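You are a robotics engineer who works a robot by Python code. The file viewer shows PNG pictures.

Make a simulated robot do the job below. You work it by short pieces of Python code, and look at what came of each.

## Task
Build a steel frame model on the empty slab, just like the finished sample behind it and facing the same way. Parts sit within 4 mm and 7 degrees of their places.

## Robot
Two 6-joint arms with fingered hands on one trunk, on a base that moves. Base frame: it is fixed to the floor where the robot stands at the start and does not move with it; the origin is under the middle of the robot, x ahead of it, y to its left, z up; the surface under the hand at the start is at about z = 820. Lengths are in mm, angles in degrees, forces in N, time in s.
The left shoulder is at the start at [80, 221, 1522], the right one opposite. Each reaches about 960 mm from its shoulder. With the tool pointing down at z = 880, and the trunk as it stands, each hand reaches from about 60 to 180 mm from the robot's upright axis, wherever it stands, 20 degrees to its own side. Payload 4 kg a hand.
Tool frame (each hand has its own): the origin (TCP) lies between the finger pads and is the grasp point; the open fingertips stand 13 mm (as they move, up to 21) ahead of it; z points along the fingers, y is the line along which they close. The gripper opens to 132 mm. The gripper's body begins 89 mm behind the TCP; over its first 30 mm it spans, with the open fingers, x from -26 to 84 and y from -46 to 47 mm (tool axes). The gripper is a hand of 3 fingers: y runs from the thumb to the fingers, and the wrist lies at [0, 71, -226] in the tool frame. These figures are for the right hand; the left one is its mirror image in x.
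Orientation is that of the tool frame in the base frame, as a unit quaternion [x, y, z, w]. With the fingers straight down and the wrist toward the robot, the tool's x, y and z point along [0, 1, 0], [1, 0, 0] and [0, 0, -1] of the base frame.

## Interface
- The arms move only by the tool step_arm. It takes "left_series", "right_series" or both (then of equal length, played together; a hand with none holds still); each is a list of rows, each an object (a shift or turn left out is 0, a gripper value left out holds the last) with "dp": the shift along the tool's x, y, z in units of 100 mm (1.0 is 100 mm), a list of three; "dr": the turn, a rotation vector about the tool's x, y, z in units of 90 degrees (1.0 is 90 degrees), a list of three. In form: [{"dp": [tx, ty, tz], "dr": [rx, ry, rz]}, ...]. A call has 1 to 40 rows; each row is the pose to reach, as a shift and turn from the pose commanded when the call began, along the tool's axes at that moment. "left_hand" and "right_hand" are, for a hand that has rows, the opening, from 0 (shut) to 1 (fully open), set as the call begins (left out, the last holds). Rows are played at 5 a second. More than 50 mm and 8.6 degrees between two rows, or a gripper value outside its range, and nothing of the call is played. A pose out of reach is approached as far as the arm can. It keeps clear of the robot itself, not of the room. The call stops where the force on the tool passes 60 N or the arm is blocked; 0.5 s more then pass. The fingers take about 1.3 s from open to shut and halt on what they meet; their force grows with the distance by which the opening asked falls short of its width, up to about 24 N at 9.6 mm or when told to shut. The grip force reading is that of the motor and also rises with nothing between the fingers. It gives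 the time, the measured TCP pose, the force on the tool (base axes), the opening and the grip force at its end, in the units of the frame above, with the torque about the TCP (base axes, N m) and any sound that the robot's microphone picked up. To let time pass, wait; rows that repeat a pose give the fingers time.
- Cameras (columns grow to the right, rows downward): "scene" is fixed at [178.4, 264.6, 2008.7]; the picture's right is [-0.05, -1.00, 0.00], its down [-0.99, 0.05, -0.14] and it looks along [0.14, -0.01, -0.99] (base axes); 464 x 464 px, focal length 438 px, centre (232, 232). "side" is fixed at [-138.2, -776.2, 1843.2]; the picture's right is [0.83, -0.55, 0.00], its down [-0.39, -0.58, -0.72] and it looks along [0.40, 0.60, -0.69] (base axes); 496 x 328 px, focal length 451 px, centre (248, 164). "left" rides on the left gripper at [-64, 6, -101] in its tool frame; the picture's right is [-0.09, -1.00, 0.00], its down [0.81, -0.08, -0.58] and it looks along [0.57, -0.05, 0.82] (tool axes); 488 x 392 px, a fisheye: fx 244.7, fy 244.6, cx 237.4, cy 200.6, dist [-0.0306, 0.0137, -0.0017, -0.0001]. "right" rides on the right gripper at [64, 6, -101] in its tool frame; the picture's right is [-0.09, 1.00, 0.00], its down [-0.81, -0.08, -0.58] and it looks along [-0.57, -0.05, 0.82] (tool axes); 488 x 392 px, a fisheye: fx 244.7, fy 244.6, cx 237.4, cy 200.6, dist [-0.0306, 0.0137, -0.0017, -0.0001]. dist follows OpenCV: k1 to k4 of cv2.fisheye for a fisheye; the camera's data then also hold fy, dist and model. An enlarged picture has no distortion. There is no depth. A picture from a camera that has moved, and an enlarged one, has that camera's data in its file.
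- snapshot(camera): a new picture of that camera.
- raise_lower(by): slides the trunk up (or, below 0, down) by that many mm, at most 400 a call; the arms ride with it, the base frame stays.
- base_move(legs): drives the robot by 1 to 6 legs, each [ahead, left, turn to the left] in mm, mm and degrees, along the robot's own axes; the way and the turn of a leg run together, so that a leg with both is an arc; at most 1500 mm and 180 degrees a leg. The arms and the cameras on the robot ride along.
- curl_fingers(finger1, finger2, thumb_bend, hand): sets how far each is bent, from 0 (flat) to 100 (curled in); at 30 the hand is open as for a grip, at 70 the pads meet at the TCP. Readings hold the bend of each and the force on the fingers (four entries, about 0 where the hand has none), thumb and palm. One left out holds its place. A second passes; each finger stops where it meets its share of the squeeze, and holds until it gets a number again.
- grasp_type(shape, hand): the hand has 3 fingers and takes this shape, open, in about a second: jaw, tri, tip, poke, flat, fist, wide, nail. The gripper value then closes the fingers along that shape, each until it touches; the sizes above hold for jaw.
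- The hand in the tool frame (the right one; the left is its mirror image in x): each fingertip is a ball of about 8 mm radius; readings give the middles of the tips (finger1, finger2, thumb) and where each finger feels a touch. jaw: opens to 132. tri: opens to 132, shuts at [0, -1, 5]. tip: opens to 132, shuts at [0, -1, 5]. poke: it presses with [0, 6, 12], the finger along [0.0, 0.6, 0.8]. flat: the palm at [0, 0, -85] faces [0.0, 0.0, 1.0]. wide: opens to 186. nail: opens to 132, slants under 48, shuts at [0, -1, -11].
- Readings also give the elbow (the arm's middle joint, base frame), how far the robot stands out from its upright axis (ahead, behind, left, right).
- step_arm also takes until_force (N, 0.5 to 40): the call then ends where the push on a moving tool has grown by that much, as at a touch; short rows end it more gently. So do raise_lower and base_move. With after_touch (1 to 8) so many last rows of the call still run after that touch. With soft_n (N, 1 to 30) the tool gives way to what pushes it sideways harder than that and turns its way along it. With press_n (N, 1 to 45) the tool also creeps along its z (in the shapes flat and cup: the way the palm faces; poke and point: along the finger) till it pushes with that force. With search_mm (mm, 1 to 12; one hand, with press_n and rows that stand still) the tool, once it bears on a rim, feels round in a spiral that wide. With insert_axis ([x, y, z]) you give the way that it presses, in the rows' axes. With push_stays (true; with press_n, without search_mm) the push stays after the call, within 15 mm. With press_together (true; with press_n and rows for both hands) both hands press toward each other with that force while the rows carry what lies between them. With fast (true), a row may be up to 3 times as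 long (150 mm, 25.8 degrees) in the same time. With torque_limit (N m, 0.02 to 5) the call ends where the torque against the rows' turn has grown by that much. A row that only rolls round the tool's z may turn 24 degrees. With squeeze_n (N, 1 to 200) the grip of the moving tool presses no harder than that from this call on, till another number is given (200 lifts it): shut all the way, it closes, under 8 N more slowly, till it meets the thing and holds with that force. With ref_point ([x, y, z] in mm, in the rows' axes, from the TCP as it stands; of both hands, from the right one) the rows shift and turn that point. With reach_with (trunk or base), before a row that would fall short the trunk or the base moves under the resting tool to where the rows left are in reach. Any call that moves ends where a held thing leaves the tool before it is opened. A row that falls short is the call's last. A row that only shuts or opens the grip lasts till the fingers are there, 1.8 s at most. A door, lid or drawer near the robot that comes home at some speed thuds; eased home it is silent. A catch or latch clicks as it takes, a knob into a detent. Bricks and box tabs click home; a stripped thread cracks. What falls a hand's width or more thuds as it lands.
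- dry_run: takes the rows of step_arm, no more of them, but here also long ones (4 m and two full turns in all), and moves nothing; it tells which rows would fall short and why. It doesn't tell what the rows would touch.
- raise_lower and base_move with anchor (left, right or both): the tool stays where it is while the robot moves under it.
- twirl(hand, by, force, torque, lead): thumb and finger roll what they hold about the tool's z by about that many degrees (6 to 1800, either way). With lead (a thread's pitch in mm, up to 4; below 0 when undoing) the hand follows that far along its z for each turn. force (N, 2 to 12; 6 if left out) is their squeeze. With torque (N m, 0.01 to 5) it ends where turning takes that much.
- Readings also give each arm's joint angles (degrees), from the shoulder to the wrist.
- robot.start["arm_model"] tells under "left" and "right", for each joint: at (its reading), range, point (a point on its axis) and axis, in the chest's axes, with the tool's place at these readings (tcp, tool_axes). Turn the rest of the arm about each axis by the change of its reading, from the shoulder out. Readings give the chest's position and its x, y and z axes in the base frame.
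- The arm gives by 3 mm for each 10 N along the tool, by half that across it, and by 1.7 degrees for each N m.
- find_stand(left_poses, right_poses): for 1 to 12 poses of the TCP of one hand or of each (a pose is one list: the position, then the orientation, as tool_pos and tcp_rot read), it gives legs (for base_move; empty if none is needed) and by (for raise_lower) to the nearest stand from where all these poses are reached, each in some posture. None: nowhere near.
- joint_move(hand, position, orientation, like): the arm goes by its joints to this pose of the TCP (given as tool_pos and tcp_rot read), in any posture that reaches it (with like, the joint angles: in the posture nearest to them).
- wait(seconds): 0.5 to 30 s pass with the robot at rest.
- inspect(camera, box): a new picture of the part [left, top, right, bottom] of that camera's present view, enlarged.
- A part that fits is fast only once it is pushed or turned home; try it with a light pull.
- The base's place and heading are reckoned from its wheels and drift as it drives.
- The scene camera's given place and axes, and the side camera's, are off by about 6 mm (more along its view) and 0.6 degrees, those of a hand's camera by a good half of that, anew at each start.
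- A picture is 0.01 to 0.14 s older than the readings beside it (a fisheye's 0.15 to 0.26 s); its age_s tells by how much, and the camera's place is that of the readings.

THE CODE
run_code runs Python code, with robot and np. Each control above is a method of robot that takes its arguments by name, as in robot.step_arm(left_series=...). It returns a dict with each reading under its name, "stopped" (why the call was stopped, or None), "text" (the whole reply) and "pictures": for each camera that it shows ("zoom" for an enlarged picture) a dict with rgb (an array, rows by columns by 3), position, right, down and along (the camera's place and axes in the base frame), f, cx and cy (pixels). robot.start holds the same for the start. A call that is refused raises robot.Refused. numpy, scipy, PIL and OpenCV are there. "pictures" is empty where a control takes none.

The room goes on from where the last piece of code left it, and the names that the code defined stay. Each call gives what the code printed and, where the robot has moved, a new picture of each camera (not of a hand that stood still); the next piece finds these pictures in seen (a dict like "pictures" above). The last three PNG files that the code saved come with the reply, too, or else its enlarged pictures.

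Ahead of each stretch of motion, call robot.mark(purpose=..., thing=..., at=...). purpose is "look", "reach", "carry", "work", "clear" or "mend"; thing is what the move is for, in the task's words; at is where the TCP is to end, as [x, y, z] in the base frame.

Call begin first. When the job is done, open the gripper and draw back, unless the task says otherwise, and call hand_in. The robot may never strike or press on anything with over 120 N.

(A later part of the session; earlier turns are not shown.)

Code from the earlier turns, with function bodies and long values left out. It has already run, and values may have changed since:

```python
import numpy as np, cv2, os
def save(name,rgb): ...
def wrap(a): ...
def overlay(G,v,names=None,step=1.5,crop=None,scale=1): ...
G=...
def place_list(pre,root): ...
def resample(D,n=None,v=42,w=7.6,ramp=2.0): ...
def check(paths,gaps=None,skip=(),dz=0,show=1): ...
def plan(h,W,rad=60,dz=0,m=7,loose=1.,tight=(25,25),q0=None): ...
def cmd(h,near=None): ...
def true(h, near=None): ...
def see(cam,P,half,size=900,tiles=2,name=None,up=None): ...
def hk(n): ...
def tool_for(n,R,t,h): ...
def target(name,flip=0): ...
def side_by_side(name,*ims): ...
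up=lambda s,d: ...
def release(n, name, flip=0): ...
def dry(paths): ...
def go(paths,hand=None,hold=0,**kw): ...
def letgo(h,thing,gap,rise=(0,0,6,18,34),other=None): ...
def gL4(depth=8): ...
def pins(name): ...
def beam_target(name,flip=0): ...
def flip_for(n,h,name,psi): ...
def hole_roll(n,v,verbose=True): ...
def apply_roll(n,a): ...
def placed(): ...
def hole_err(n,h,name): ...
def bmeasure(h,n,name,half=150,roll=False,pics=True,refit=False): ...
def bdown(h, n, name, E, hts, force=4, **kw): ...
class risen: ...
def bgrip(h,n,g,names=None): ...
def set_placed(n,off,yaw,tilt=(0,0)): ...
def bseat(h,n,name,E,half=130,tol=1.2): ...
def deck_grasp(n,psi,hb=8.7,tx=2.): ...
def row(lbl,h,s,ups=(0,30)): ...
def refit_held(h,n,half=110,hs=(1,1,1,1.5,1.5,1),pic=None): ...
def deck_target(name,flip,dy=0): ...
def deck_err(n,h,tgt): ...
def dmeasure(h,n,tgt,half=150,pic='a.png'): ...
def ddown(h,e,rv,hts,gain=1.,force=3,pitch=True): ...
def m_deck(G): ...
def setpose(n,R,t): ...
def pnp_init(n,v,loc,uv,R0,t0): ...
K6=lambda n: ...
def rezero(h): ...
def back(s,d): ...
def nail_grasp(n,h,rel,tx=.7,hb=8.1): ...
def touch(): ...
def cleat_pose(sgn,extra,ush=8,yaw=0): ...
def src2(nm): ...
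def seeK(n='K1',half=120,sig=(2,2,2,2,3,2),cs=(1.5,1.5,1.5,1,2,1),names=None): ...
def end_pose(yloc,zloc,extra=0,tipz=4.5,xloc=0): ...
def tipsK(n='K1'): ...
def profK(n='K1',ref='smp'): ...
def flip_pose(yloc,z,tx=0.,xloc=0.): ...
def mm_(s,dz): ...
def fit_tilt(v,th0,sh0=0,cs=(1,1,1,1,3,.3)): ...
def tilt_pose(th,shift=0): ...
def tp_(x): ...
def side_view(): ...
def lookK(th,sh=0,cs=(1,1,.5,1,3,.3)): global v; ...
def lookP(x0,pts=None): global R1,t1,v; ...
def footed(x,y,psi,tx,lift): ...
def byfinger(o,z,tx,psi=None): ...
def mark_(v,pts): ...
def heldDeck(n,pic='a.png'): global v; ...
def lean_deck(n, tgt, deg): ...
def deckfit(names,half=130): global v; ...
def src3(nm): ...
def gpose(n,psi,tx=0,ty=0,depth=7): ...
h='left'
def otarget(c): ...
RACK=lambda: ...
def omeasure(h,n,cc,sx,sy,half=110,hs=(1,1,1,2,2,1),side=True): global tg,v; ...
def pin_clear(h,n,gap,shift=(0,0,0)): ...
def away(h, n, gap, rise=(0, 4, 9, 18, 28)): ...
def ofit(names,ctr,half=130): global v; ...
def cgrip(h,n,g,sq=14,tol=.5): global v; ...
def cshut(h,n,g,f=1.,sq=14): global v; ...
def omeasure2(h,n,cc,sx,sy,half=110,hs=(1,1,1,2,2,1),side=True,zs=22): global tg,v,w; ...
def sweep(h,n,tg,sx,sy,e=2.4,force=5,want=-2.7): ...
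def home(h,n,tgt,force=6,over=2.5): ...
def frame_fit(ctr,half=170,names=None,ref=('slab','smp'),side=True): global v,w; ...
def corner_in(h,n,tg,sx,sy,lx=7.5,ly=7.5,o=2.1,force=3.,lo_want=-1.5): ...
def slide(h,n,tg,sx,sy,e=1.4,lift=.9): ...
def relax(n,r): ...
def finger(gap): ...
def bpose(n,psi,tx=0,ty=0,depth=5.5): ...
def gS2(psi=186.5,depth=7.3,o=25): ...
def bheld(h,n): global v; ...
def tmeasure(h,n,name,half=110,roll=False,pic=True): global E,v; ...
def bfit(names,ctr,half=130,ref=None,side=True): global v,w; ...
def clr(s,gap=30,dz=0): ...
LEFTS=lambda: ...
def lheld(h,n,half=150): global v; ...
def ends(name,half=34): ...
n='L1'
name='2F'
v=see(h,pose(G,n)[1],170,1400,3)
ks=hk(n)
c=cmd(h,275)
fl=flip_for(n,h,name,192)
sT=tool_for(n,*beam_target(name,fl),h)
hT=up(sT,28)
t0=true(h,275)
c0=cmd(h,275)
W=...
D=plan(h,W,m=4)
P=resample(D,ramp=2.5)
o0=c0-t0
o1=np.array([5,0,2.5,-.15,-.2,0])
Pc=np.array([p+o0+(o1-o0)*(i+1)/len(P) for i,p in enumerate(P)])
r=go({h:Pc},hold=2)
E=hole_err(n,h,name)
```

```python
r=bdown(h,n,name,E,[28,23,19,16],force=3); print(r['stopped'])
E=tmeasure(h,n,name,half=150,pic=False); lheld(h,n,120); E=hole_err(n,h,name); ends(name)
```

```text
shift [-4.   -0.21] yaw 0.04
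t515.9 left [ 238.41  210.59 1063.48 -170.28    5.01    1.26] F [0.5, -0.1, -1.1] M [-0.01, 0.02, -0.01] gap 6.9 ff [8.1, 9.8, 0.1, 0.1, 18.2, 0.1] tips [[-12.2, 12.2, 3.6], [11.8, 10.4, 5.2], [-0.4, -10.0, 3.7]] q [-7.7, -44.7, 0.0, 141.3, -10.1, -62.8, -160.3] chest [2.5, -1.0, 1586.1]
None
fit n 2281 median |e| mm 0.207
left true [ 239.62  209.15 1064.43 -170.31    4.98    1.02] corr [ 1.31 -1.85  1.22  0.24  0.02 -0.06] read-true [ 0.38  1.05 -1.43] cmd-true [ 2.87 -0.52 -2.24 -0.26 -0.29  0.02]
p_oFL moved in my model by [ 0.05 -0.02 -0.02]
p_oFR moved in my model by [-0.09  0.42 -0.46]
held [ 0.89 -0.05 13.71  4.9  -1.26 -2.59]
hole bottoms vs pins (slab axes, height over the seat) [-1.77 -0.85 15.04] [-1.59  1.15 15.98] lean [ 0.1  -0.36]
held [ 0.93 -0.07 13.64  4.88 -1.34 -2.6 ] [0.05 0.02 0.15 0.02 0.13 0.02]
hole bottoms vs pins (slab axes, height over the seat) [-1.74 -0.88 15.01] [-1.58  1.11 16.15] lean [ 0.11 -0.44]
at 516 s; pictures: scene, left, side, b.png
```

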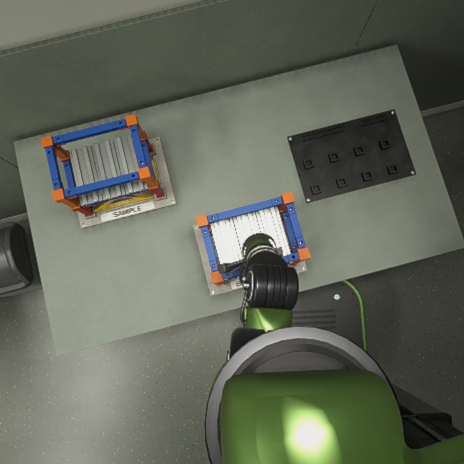

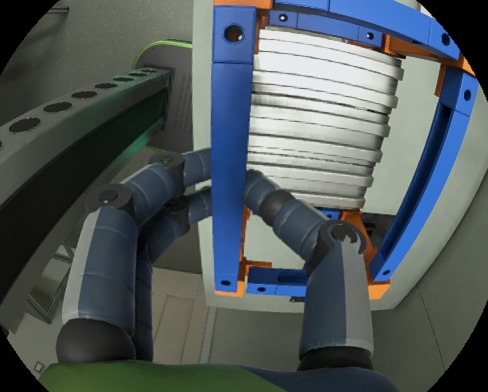

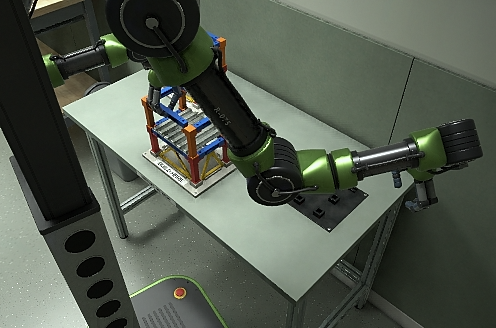

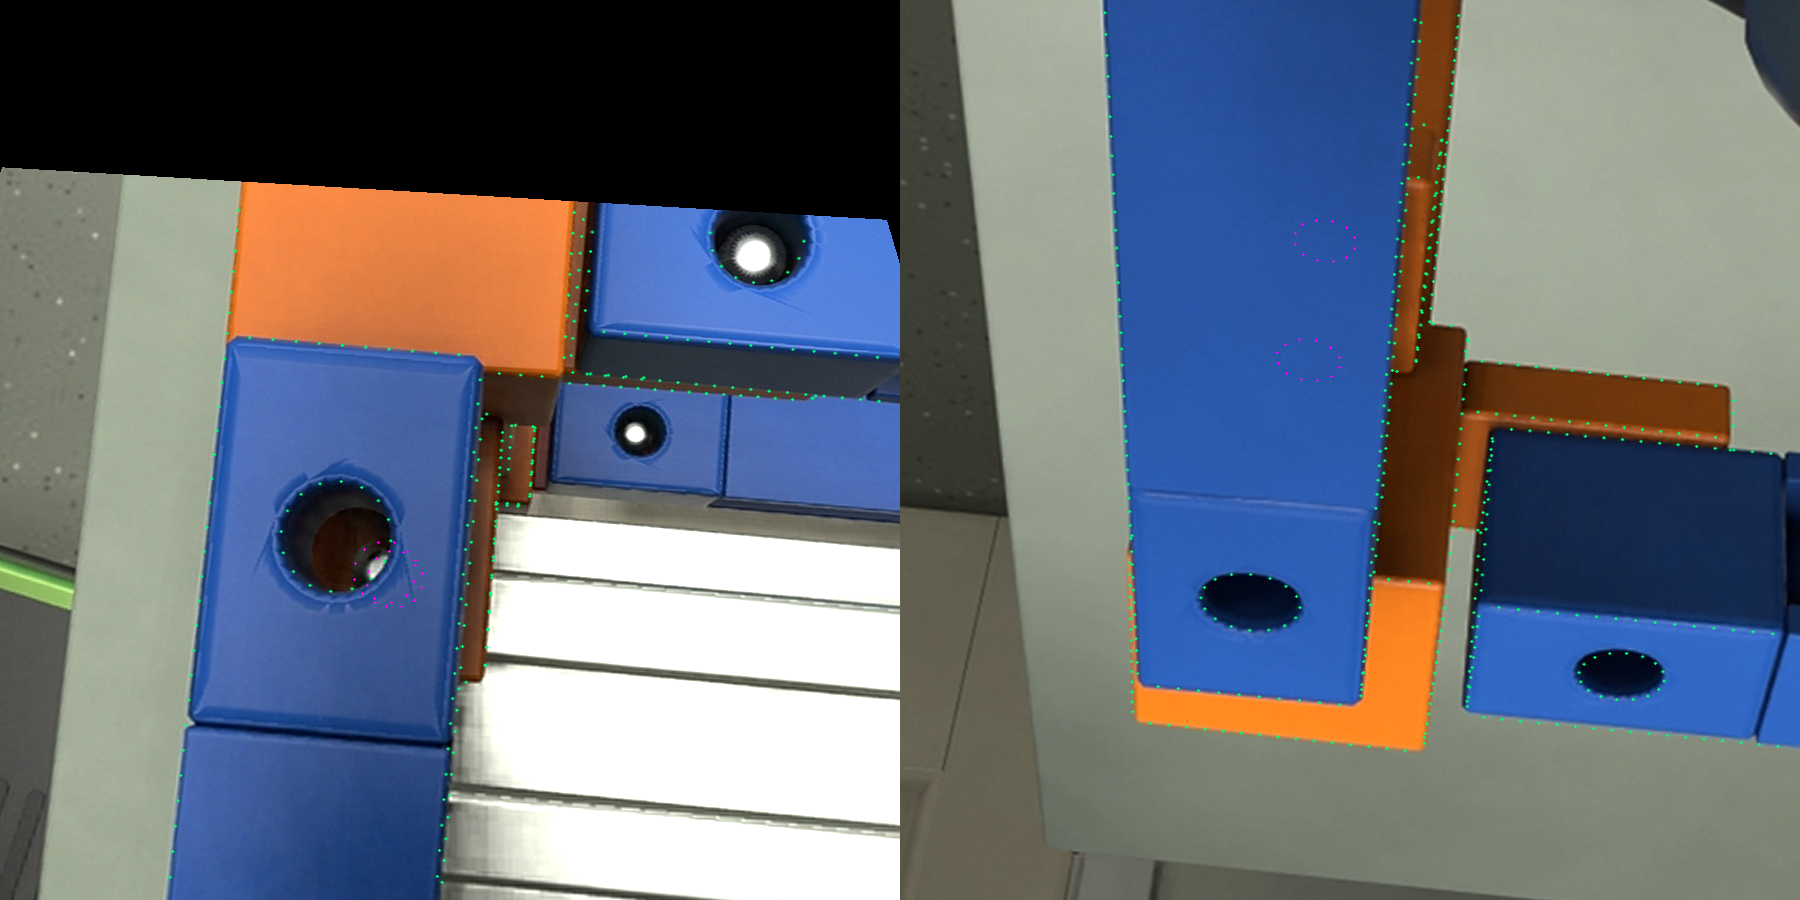

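```python
r=bdown(h,n,name,E,[14.8,14.0],force=3); print(r['stopped'])
E=tmeasure(h,n,name,half=150,pic=False); lheld(h,n,120); E=hole_err(n,h,name); ends(name)
```

```text
shift [1.64 0.24] yaw 0.06
t516.6 left [ 240.    211.69 1061.97 -170.23    4.96    1.16] F [-0.7, 0.1, -1.1] M [-0.02, -0.03, -0.01] gap 6.9 ff [8.1, 9.7, 0.0, 0.1, 18.3, 0.1] tips [[-12.2, 12.2, 3.6], [11.8, 10.4, 5.2], [-0.4, -10.0, 3.7]] q [-7.3, -44.5, 0.0, 141.0, -9.9, -62.6, -160.6] chest [2.5, -1.0, 1586.1]
None
fit n 2263 median |e| mm 0.184
left true [ 240.77  209.64 1062.39 -170.31    5.      0.99] corr [ 1.   -2.31  0.62  0.16  0.07 -0.09] read-true [-0.47  1.26 -0.99] cmd-true [ 3.36 -0.77 -1.78 -0.2  -0.3   0.05]
p_oFL moved in my model by [ 0.05  0.09 -0.19]
p_oFR moved in my model by [-0.05  0.02  0.18]
held [ 0.89 -0.1  13.61  4.88 -1.5  -2.6 ]
hole bottoms vs pins (slab axes, height over the seat) [-0.35 -0.63 12.76] [-0.31  1.31 14.38] lean [ 0.13 -0.63]
held [ 0.94 -0.11 13.39  4.87 -1.7  -2.59] [0.05 0.02 0.15 0.02 0.13 0.02]
hole bottoms vs pins (slab axes, height over the seat) [-0.35 -0.68 12.71] [-0.24  1.26 14.86] lean [ 0.14 -0.83]
at 517 s; pictures: scene, side, b.png
```

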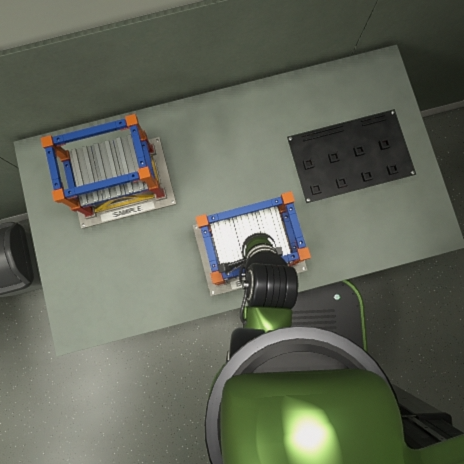

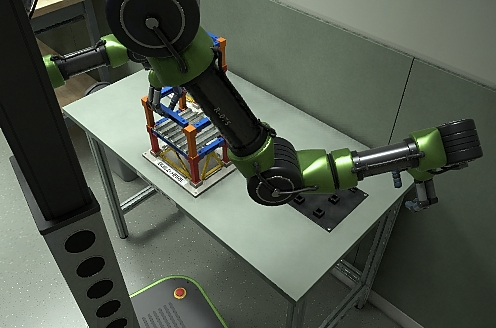

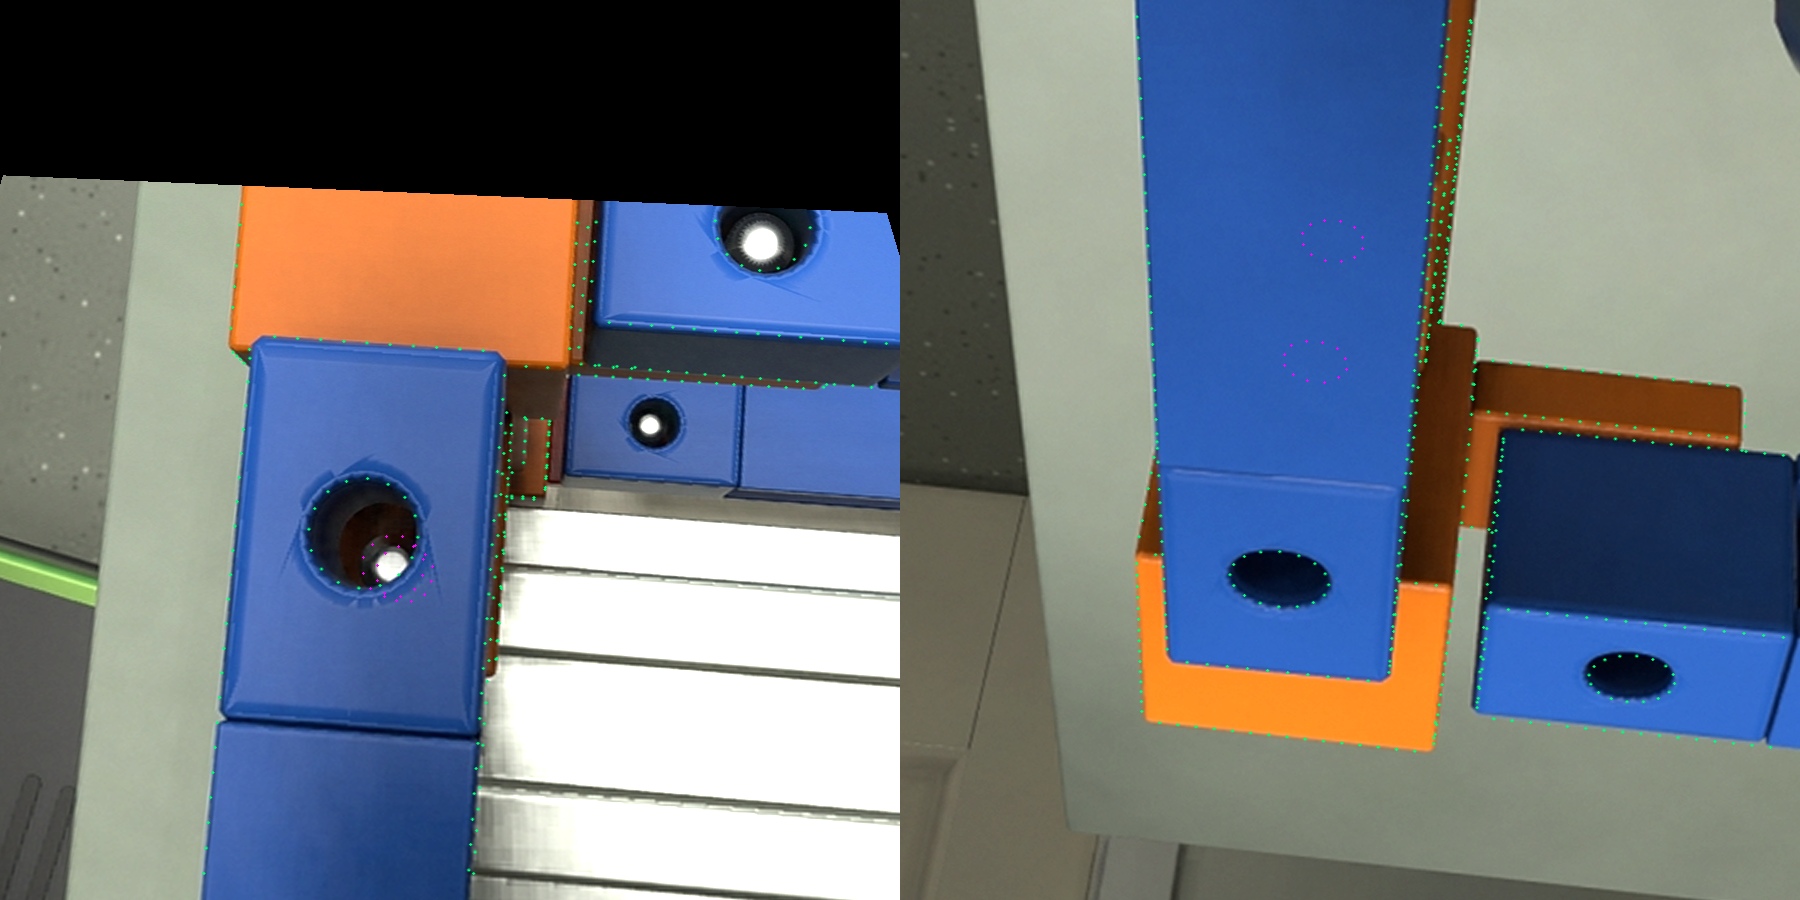

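```python
E2=E.copy(); E2[:,0]-=.15; E2[:,1]+=.2
r=bdown(h,n,name,E2,[12,9,5,0,-1.5],force=4); print(r['stopped'])
E=tmeasure(h,n,name,half=150,pic=False); lheld(h,n,120); E=hole_err(n,h,name); ends(name)
```

```text
shift [ 0.54 -0.38] yaw 0.05
t518.4 left [ 241.3   210.19 1050.33 -170.29    4.91    1.39] F [-0.4, 0.7, 0.0] M [-0.07, -0.05, 0.0] gap 6.9 ff [9.0, 12.1, 0.1, 0.0, 18.9, 0.1] tips [[-12.2, 12.2, 3.6], [11.8, 10.4, 5.2], [-0.4, -10.0, 3.7]] q [-7.4, -44.3, 0.0, 138.9, -10.0, -60.7, -160.2] chest [2.6, -0.9, 1586.1]
  >> stopped in row 5 (left hand): the force on the tool changed by as much as was asked; the commanded pose now lies on the row's line, as far along as the tool got []
stopped in row 5 (left hand): the force on the tool changed by as much as was asked; the commanded pose now lies on the row's line, as far along as the tool got
fit n 2342 median |e| mm 0.210
left true [ 241.8   209.69 1049.38 -170.42    4.89    1.33] corr [ 0.62 -0.59 -0.88  0.06 -0.02 -0.13] read-true [-1.3   0.81 -0.38] cmd-true [ 2.87 -1.2  -1.79 -0.04 -0.19 -0.3 ]
p_oFL moved in my model by [ 0.02  0.8  -0.23]
p_oFR moved in my model by [-0.01  0.02  0.24]
held [ 0.88 -0.25 13.43  4.86 -1.42 -2.62]
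hole bottoms vs pins (slab axes, height over the seat) [ 0.9  -0.91  0.46] [0.89 0.29 1.  ] lean [ 0.05 -0.21]
held [ 0.86 -0.23 13.61  4.85 -1.23 -2.64] [0.05 0.02 0.16 0.02 0.14 0.02]
hole bottoms vs pins (slab axes, height over the seat) [ 0.9  -0.9   0.53] [0.82 0.31 0.57] lean [ 0.06 -0.02]
at 519 s; pictures: scene, left, side, b.png
```

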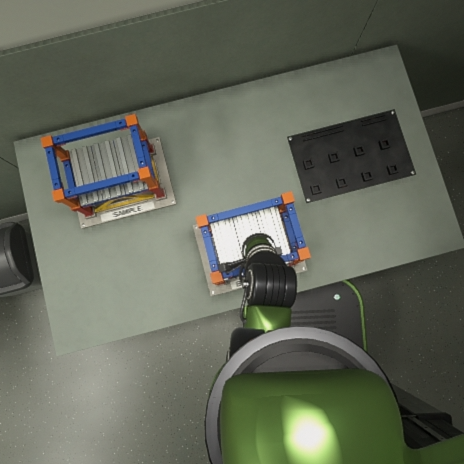

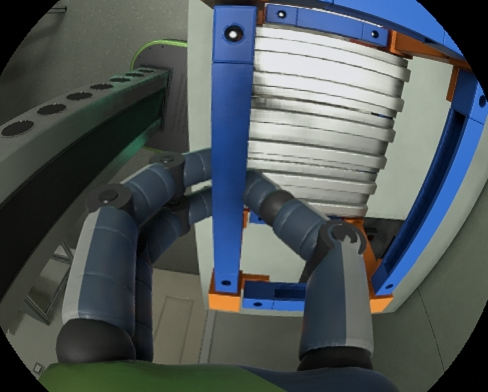

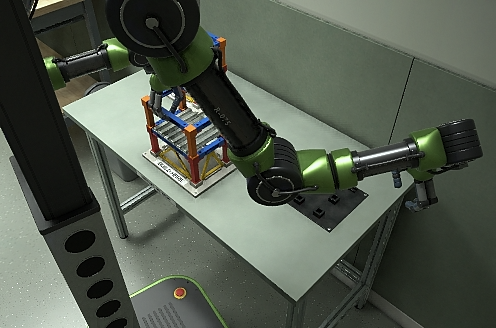

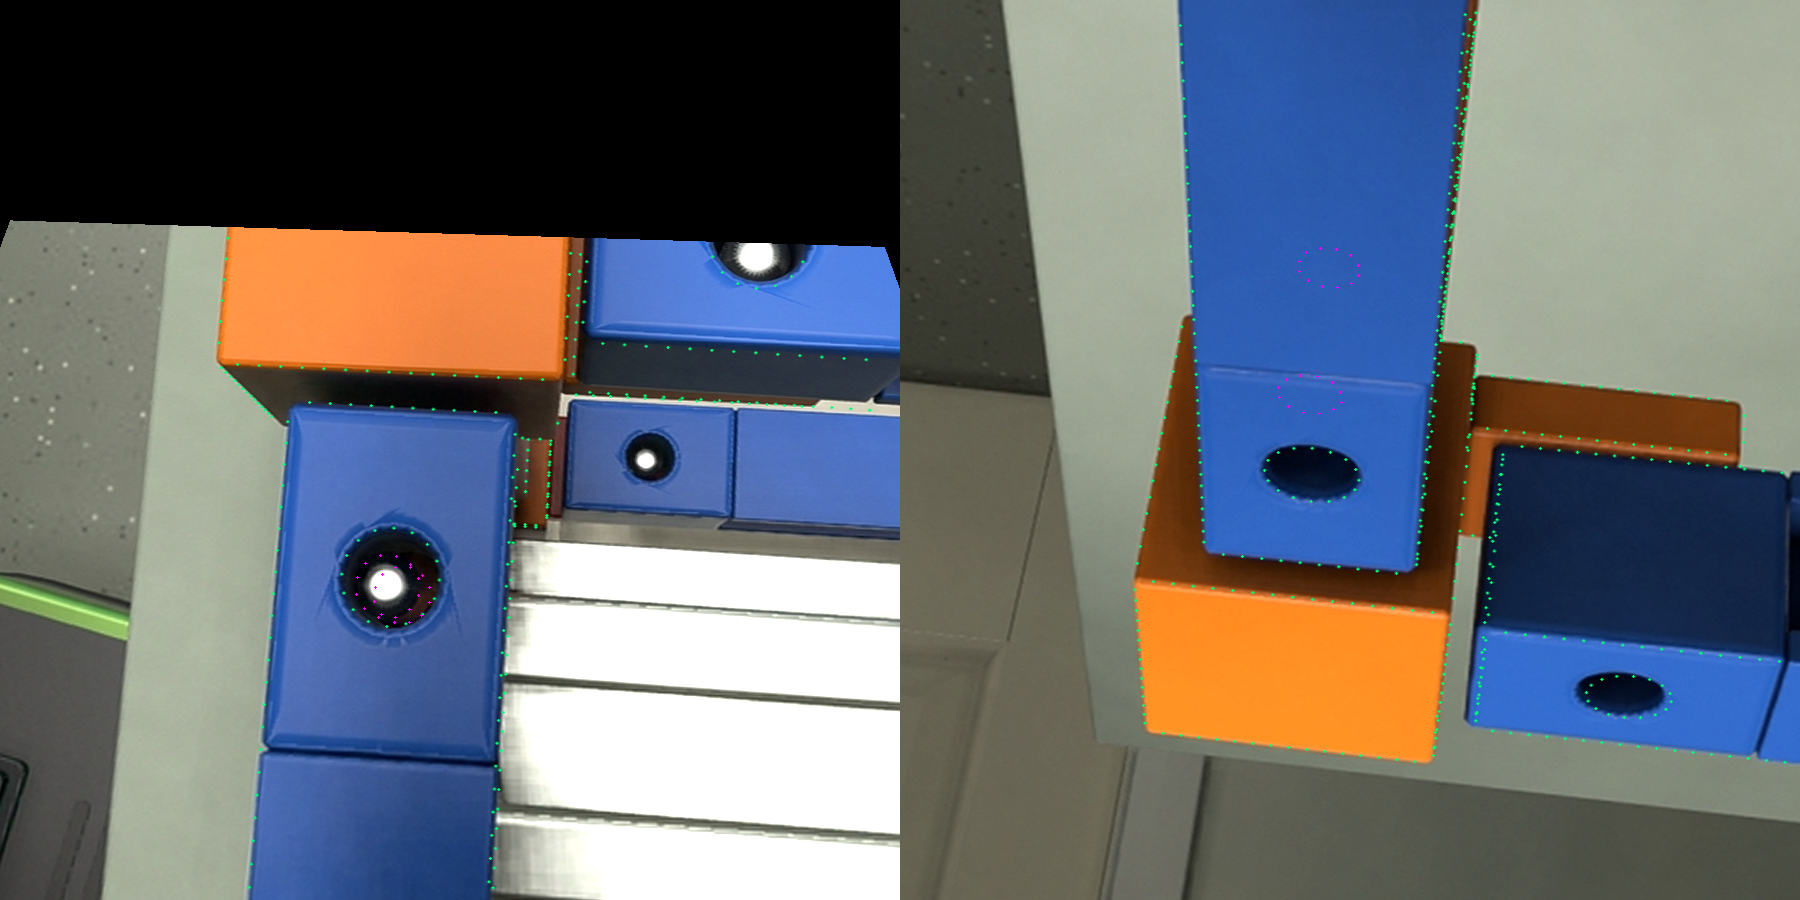

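```python
release(n,name,fl); r=letgo(h,'top front beam',30,rise=(0,0,0,6,18,32)); print(r['stopped'])
bfit(['p_2F'],target('2F')[1]+[10,0,-15],half=170,side=True)
```

```text
t521.1 left [ 239.42  211.03 1080.84 -170.29    4.89    1.31] F [0.4, -0.3, -0.1] M [-0.01, 0.04, 0.03] gap 31.1 ff [0.0, 0.1, 0.1, 0.0, 0.1, 0.1] tips [[-12.3, 22.8, 5.3], [11.8, 23.1, 5.2], [0.0, -24.2, 3.9]] q [-6.9, -44.4, 0.0, 144.1, -9.4, -65.7, -161.6] chest [2.4, -1.1, 1586.1]
None
fit n 2355 median |e| mm 0.185
left true [ 241.38  210.87 1079.78 -170.33    4.75    1.28] corr [ 1.79 -0.25 -1.01  0.06 -0.13 -0.05] read-true [0.12 0.73 0.92] cmd-true [ 3.29 -2.39 -0.18 -0.13 -0.06 -0.24]
p_2F off [0.7  0.47 0.57] yaw -0.01 pitch 0.10
at 521 s; pictures: scene, left, side, a.png, b.png
```

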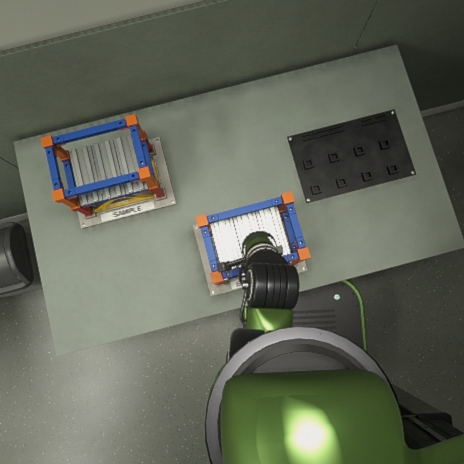

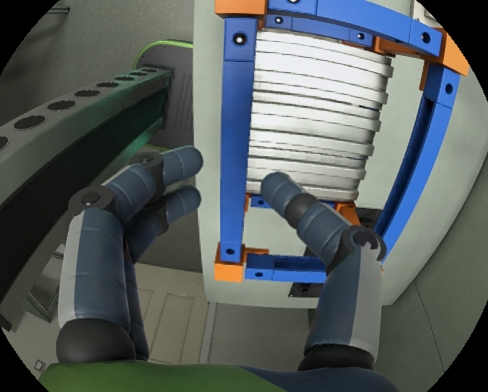

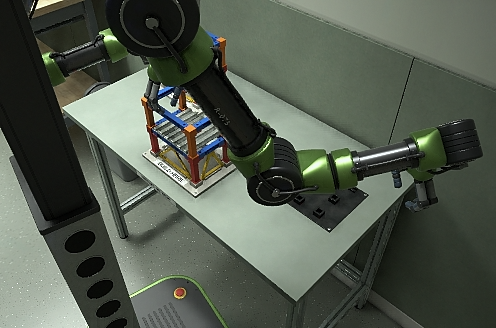

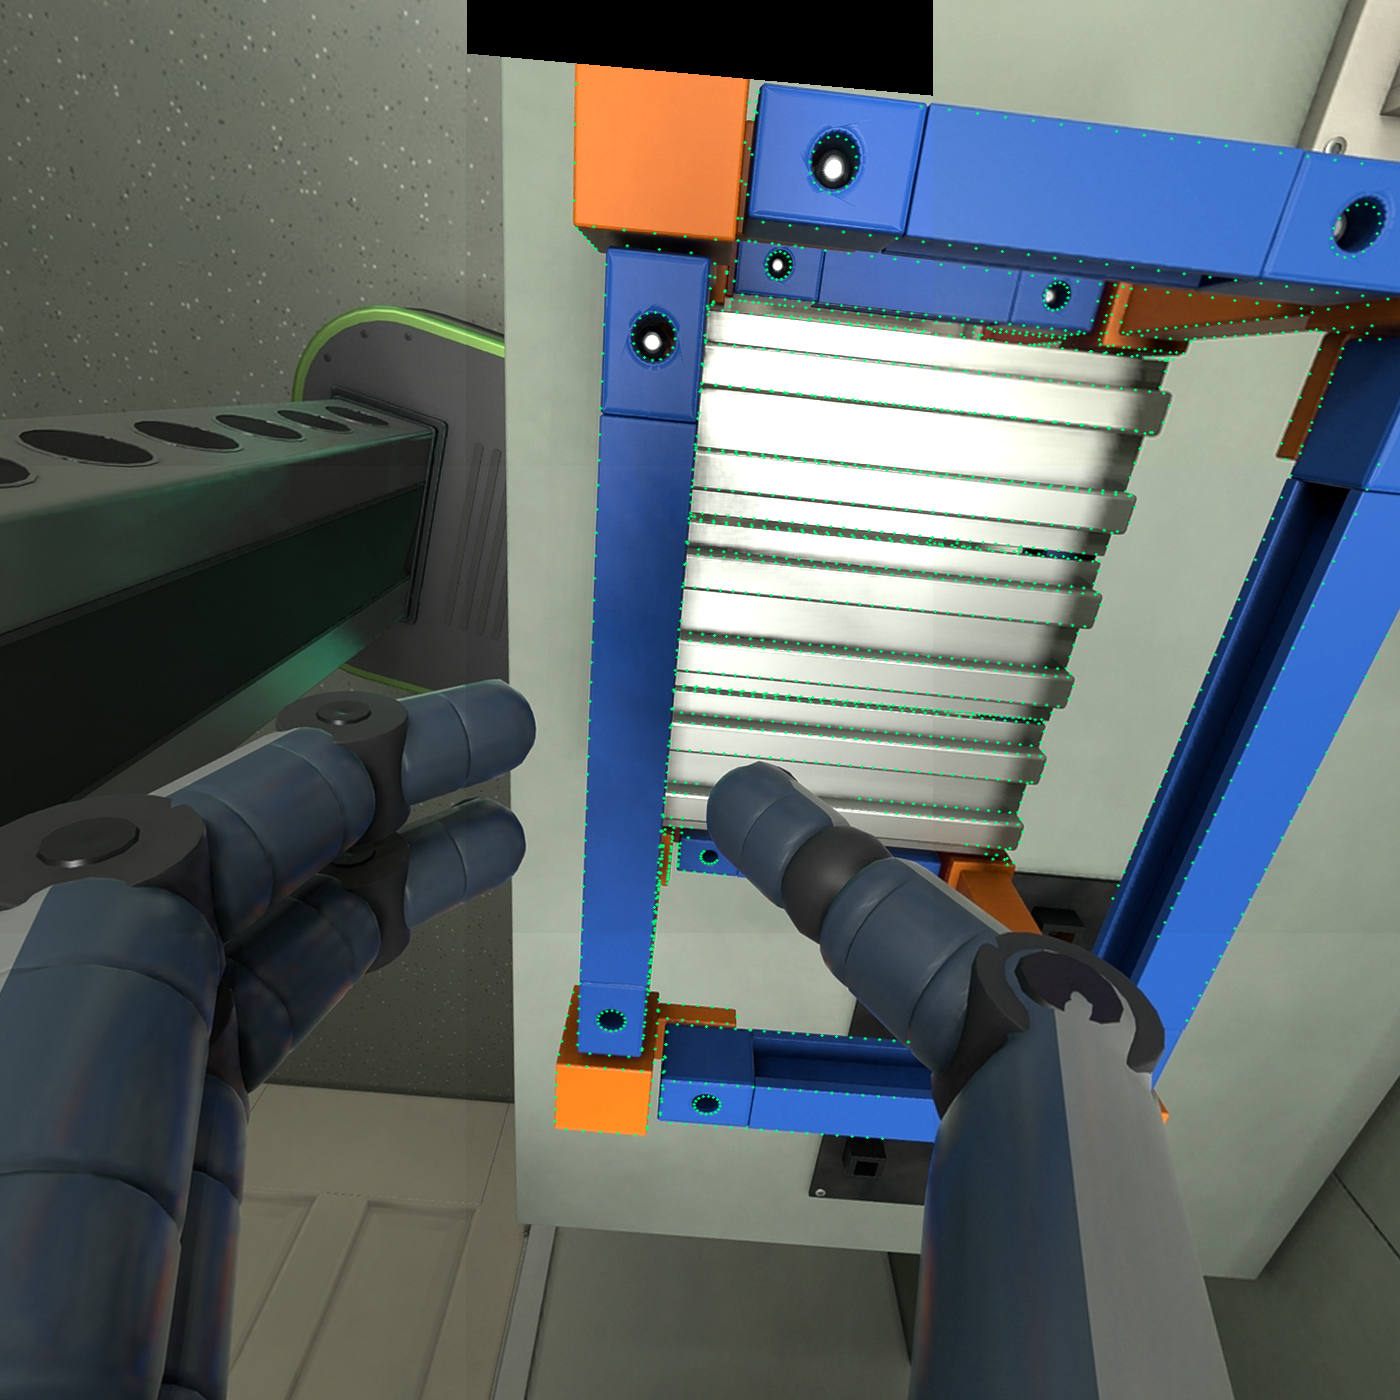

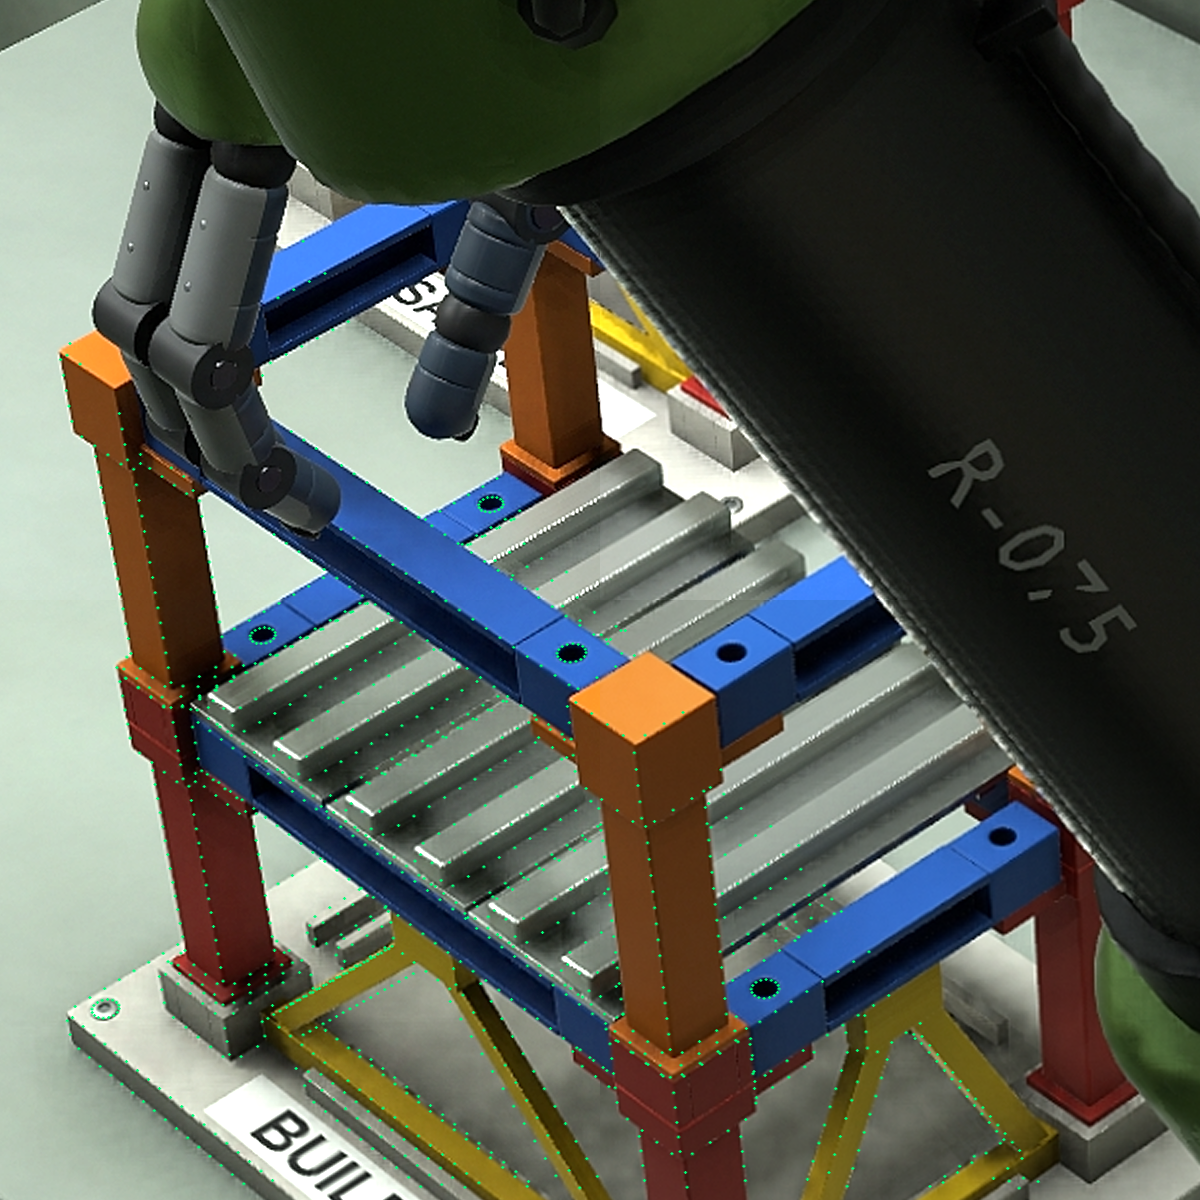

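```python
t0=true(h,190); c0=cmd(h,190)
W=[t0,np.array([280,222,1096,193,5,1.]),np.array([322,285,1115,206,6,0.]),np.array([315,390,1128,228,5,0]),np.array([272,480,1135,244,4,0])]
D=plan(h,W,m=3); P=resample(D,ramp=2.5); print(len(P)); check({h:P},{h:132},show=1); check({h:P},{h:80},show=0)
o0=c0-t0; Pc=P+o0; print(dry({h:Pc}))
```

```text
11
 0 | l [ 248  213 1083  190    5    1] q[  -6  -42  144   -9  -67 -163] m  3   35 p_2B | arms 302
 1 | l [ 268  222 1091  193    5    1] q[  -2  -38  144   -8  -72 -165] m  3   24 p_2B | arms 302
 2 | l [ 295  245 1103  198    5    1] q[   4  -32  143   -7  -77 -167] m  4   30 p_2B | arms 302
 3 | l [ 313  278 1112  205    6    0] q[  12  -26  141   -7  -82 -168] m  3   43 p_2B | arms 301
 4 | l [ 319  312 1118  212    6    0] q[  19  -23  140   -7  -84 -168] m  4   50 p_oBL | arms 300
 5 | l [ 318  346 1123  219    5    0] q[  25  -21  139   -8  -85 -168] m  4   63 p_2L | arms 299
 6 | l [ 312  381 1126  226    5    0] q[  32  -18  138   -8  -86 -168] m  4   67 p_2L | arms 299
 7 | l [ 300  418 1130  233    5    0] q[  40  -16  137   -8  -87 -169] m  3   75 p_2L | arms 299
 8 | l [ 286  452 1133  239    4    0] q[  46  -14  136   -7  -87 -169] m  3   92 p_2L | arms 300
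 9 | l [ 275  473 1134  243    4    0] q[  50  -12  135   -7  -88 -169] m  3  106 p_2L | arms 300
10 | l [ 272  480 1135  244    4    0] q[  51  -12  134   -7  -88 -169] m  3  111 p_2L | arms 301
{'left m': (2.5, 9), 'left': (24.2, 'p_2B', 1), 'arms': (299, 5)}
{'left m': (2.5, 9), 'left': (30.4, 'p_2F', 1), 'arms': (299, 5)}
['every row is in reach']
True
at 521 s; pictures: scene, side
```

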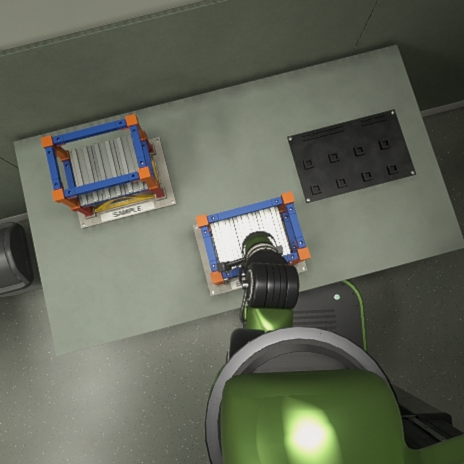

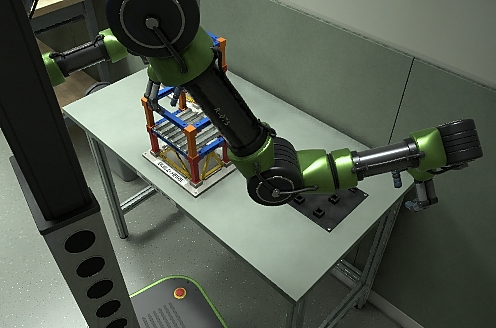

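```python
W=[t0,np.array([286,218,1095,193,5,1.]),np.array([340,280,1113,206,6,0.]),np.array([325,390,1124,230,5,0]),np.array([270,490,1125,250,4,0])]
D=plan(h,W,m=4); P=resample(D,ramp=2.5); print(len(P)); check({h:P},{h:132},show=1); Pc=P+o0
if dry({h:Pc}):
    robot.mark(purpose='clear',thing='steel frame model',at=[float(x) for x in P[-1][:3]])
    r=go({h:Pc},hand={h:1.0},hold=1); print(r['stopped']); print(r['text'][-600:])
```

```text
12
 0 | l [ 249  212 1082  190    5    1] q[  -6  -42  144   -9  -67 -162] m  3   34 p_2B | arms 302
 1 | l [ 270  218 1090  192    5    1] q[  -3  -38  143   -9  -71 -164] m  4   22 p_2B | arms 302
 2 | l [ 300  236 1100  197    5    1] q[   2  -31  142   -8  -77 -165] m  5   28 p_2B | arms 302
 3 | l [ 324  265 1108  203    6    0] q[   8  -25  140   -8  -82 -166] m  6   45 p_2B | arms 302
 4 | l [ 334  298 1114  210    6    0] q[  14  -21  139   -9  -84 -166] m  6   54 p_oBL | arms 301
 5 | l [ 333  330 1118  217    6    0] q[  21  -19  138   -9  -85 -166] m  6   60 p_2L | arms 300
 6 | l [ 328  363 1121  224    5    0] q[  27  -18  137  -10  -86 -165] m  7   61 p_2L | arms 300
 7 | l [ 318  396 1123  231    5    0] q[  34  -16  136  -10  -86 -165] m  7   64 p_2L | arms 300
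 8 | l [ 303  430 1124  238    5    0] q[  40  -15  135  -10  -87 -165] m  7   73 p_2L | arms 300
 9 | l [ 285  463 1125  245    4    0] q[  47  -13  134  -10  -87 -165] m  7   90 p_2L | arms 300
10 | l [ 274  483 1125  249    4    0] q[  51  -12  133  -11  -87 -165] m  7  105 p_2L | arms 301
11 | l [ 270  490 1125  250    4    0] q[  52  -11  132  -11  -87 -165] m  7  110 p_2L | arms 301
{'left m': (3.3, 0), 'left': (22.4, 'p_2B', 1), 'arms': (300, 5)}
['every row is in reach']
t524.0 left [ 268.24  489.57 1124.66 -110.04    4.41   -0.34] F [-0.4, 0.2, -0.3] M [-0.01, -0.01, 0.01] gap 131.0 ff [0.0, 0.0, 0.0, 0.0, 0.0, 0.0] tips [[-12.2, 73.2, 4.8], [12.1, 73.9, 4.9], [0.0, -74.9, 3.8]] q [52.0, -11.3, 0.0, 132.5, -10.6, -87.0, -164.9] chest [3.4, 0.1, 1585.7]
None
t_grip_force: 0.0
right_shape: nail
right_bend: [61.0, 61.0, 48.0]
right_finger forces: [0.0, 0.0, 0.0, 0.0, 0.0, 0.1]
right_fingertips: [[12.0, 29.8, -11.0], [-11.5, 28.7, -11.2], [0.0, -30.8, -11.5]]
right_joint angles: [29.5, 21.1, 0.0, 84.1, 42.1, -112.1, 87.6]
right_elbow: [227.4, -303.6, 1251.3]
left joints allow a turn about the tool's z of: [0.0, -60.0]
trunk travel left (down, up): [-838.0, 2.0]
robot x, y, heading: [-0.8, 2.2, -0.2]
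stands out: [630.0, 290.0, 572.0, 535.0]
chest position: [3.4, 0.1, 1585.7]
chest axes: [[1.0, 0.0, -0.0018], [0.0, 1.0, 0.0002], [0.0018, -0.0002, 1.0]]
at 524 s; pictures: scene, left, side
```

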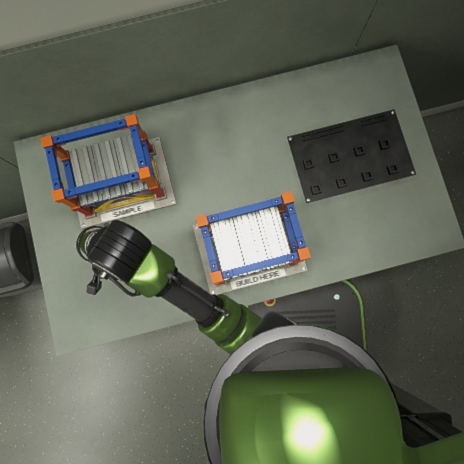

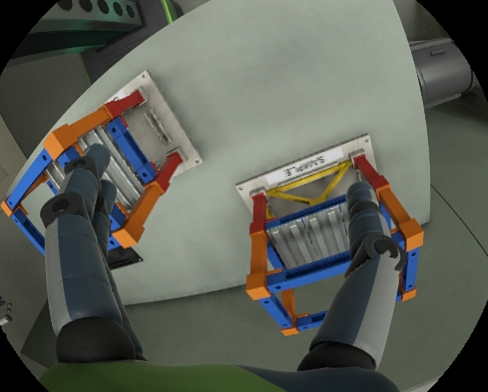

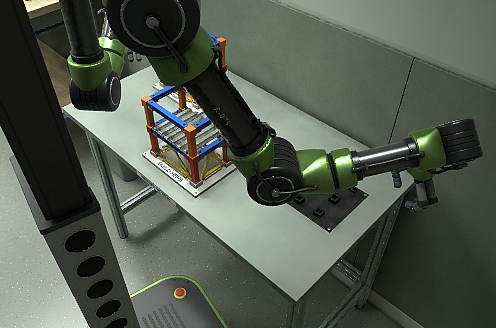

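```python
cb=np.array([G['slab.x'],G['slab.y'],940]); cs=np.array([G['smp.x'],G['smp.y'],940])
a1=see('scene',cb,175,900,2); a2=see('scene',cs,175,900,2)
side_by_side('a.png',a2['rgb'],a1['rgb'])
b1=see(h,cb,170,950,2); b2=see(h,cs,170,950,2)
side_by_side('b.png',b2['rgb'],b1['rgb'])
c1=see('side',cb,185,1300,2); save('c.png',c1['rgb'])
try: src2('frame_fit')
except Exception as e: print(e)
print(placed()); print(place_list('','slab'))
```

```text
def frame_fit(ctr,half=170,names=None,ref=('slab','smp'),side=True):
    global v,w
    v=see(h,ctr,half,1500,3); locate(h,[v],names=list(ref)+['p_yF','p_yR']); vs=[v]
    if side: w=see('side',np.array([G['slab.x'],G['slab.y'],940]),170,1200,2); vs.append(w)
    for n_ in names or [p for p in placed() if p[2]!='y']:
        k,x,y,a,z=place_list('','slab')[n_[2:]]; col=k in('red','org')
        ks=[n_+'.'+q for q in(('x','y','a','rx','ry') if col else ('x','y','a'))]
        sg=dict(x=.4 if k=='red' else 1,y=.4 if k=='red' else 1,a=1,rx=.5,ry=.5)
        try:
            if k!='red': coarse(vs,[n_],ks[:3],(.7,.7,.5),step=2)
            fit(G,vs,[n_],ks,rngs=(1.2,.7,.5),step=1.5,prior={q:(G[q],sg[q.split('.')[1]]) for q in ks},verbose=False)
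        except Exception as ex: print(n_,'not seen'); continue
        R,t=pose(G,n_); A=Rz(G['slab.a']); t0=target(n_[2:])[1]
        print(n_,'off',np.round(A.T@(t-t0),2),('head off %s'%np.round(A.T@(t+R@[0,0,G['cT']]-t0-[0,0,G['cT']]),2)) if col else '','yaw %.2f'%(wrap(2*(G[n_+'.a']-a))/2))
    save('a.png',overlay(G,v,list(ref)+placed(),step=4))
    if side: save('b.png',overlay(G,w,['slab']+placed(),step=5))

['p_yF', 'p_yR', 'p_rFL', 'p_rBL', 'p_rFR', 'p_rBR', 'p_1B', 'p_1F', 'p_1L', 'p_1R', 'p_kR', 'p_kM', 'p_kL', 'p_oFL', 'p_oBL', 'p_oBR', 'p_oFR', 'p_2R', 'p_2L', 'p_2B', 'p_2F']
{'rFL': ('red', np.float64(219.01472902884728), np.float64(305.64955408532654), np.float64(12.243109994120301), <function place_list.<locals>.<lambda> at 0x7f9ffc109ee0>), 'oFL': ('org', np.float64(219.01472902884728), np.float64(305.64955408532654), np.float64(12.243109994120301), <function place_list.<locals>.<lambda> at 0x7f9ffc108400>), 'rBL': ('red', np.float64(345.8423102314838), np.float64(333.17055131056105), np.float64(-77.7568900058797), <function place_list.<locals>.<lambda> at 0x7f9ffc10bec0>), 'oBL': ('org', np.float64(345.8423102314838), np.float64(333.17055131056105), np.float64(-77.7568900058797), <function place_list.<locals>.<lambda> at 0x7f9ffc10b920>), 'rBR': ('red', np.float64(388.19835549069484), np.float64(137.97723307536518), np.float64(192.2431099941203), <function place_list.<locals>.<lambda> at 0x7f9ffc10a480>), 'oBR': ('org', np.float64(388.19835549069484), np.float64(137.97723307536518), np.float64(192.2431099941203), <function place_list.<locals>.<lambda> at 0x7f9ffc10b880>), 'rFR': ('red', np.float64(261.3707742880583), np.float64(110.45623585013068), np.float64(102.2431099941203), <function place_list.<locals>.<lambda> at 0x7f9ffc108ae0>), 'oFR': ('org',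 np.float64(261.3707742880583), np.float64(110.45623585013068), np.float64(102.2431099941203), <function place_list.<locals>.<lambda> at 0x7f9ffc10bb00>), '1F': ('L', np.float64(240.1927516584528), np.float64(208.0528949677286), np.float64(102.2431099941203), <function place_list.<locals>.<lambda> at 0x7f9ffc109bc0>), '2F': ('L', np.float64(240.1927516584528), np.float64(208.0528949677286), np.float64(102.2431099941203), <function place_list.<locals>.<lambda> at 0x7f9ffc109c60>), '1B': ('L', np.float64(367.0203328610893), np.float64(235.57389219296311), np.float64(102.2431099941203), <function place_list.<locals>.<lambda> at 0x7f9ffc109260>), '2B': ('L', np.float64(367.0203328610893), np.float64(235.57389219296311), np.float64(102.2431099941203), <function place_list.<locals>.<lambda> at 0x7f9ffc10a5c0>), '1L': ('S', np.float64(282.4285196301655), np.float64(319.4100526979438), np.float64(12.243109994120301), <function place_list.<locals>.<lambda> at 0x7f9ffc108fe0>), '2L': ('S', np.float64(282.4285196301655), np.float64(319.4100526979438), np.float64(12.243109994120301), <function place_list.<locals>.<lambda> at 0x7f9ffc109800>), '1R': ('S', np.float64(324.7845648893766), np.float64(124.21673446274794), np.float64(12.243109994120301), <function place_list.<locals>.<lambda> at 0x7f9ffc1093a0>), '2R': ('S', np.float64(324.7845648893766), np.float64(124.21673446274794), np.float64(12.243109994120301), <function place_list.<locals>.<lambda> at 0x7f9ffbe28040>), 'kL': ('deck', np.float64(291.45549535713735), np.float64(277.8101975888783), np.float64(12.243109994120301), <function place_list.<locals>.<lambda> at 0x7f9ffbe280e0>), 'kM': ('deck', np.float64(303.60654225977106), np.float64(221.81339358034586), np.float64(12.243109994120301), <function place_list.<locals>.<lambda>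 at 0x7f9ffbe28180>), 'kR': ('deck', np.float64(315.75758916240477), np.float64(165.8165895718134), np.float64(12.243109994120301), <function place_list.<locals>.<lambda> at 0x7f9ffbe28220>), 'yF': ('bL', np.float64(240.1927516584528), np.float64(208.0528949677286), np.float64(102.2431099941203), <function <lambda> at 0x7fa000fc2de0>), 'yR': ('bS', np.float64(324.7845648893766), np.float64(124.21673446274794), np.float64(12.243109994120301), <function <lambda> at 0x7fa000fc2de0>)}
at 524 s; pictures: a.png, b.png, c.png
```

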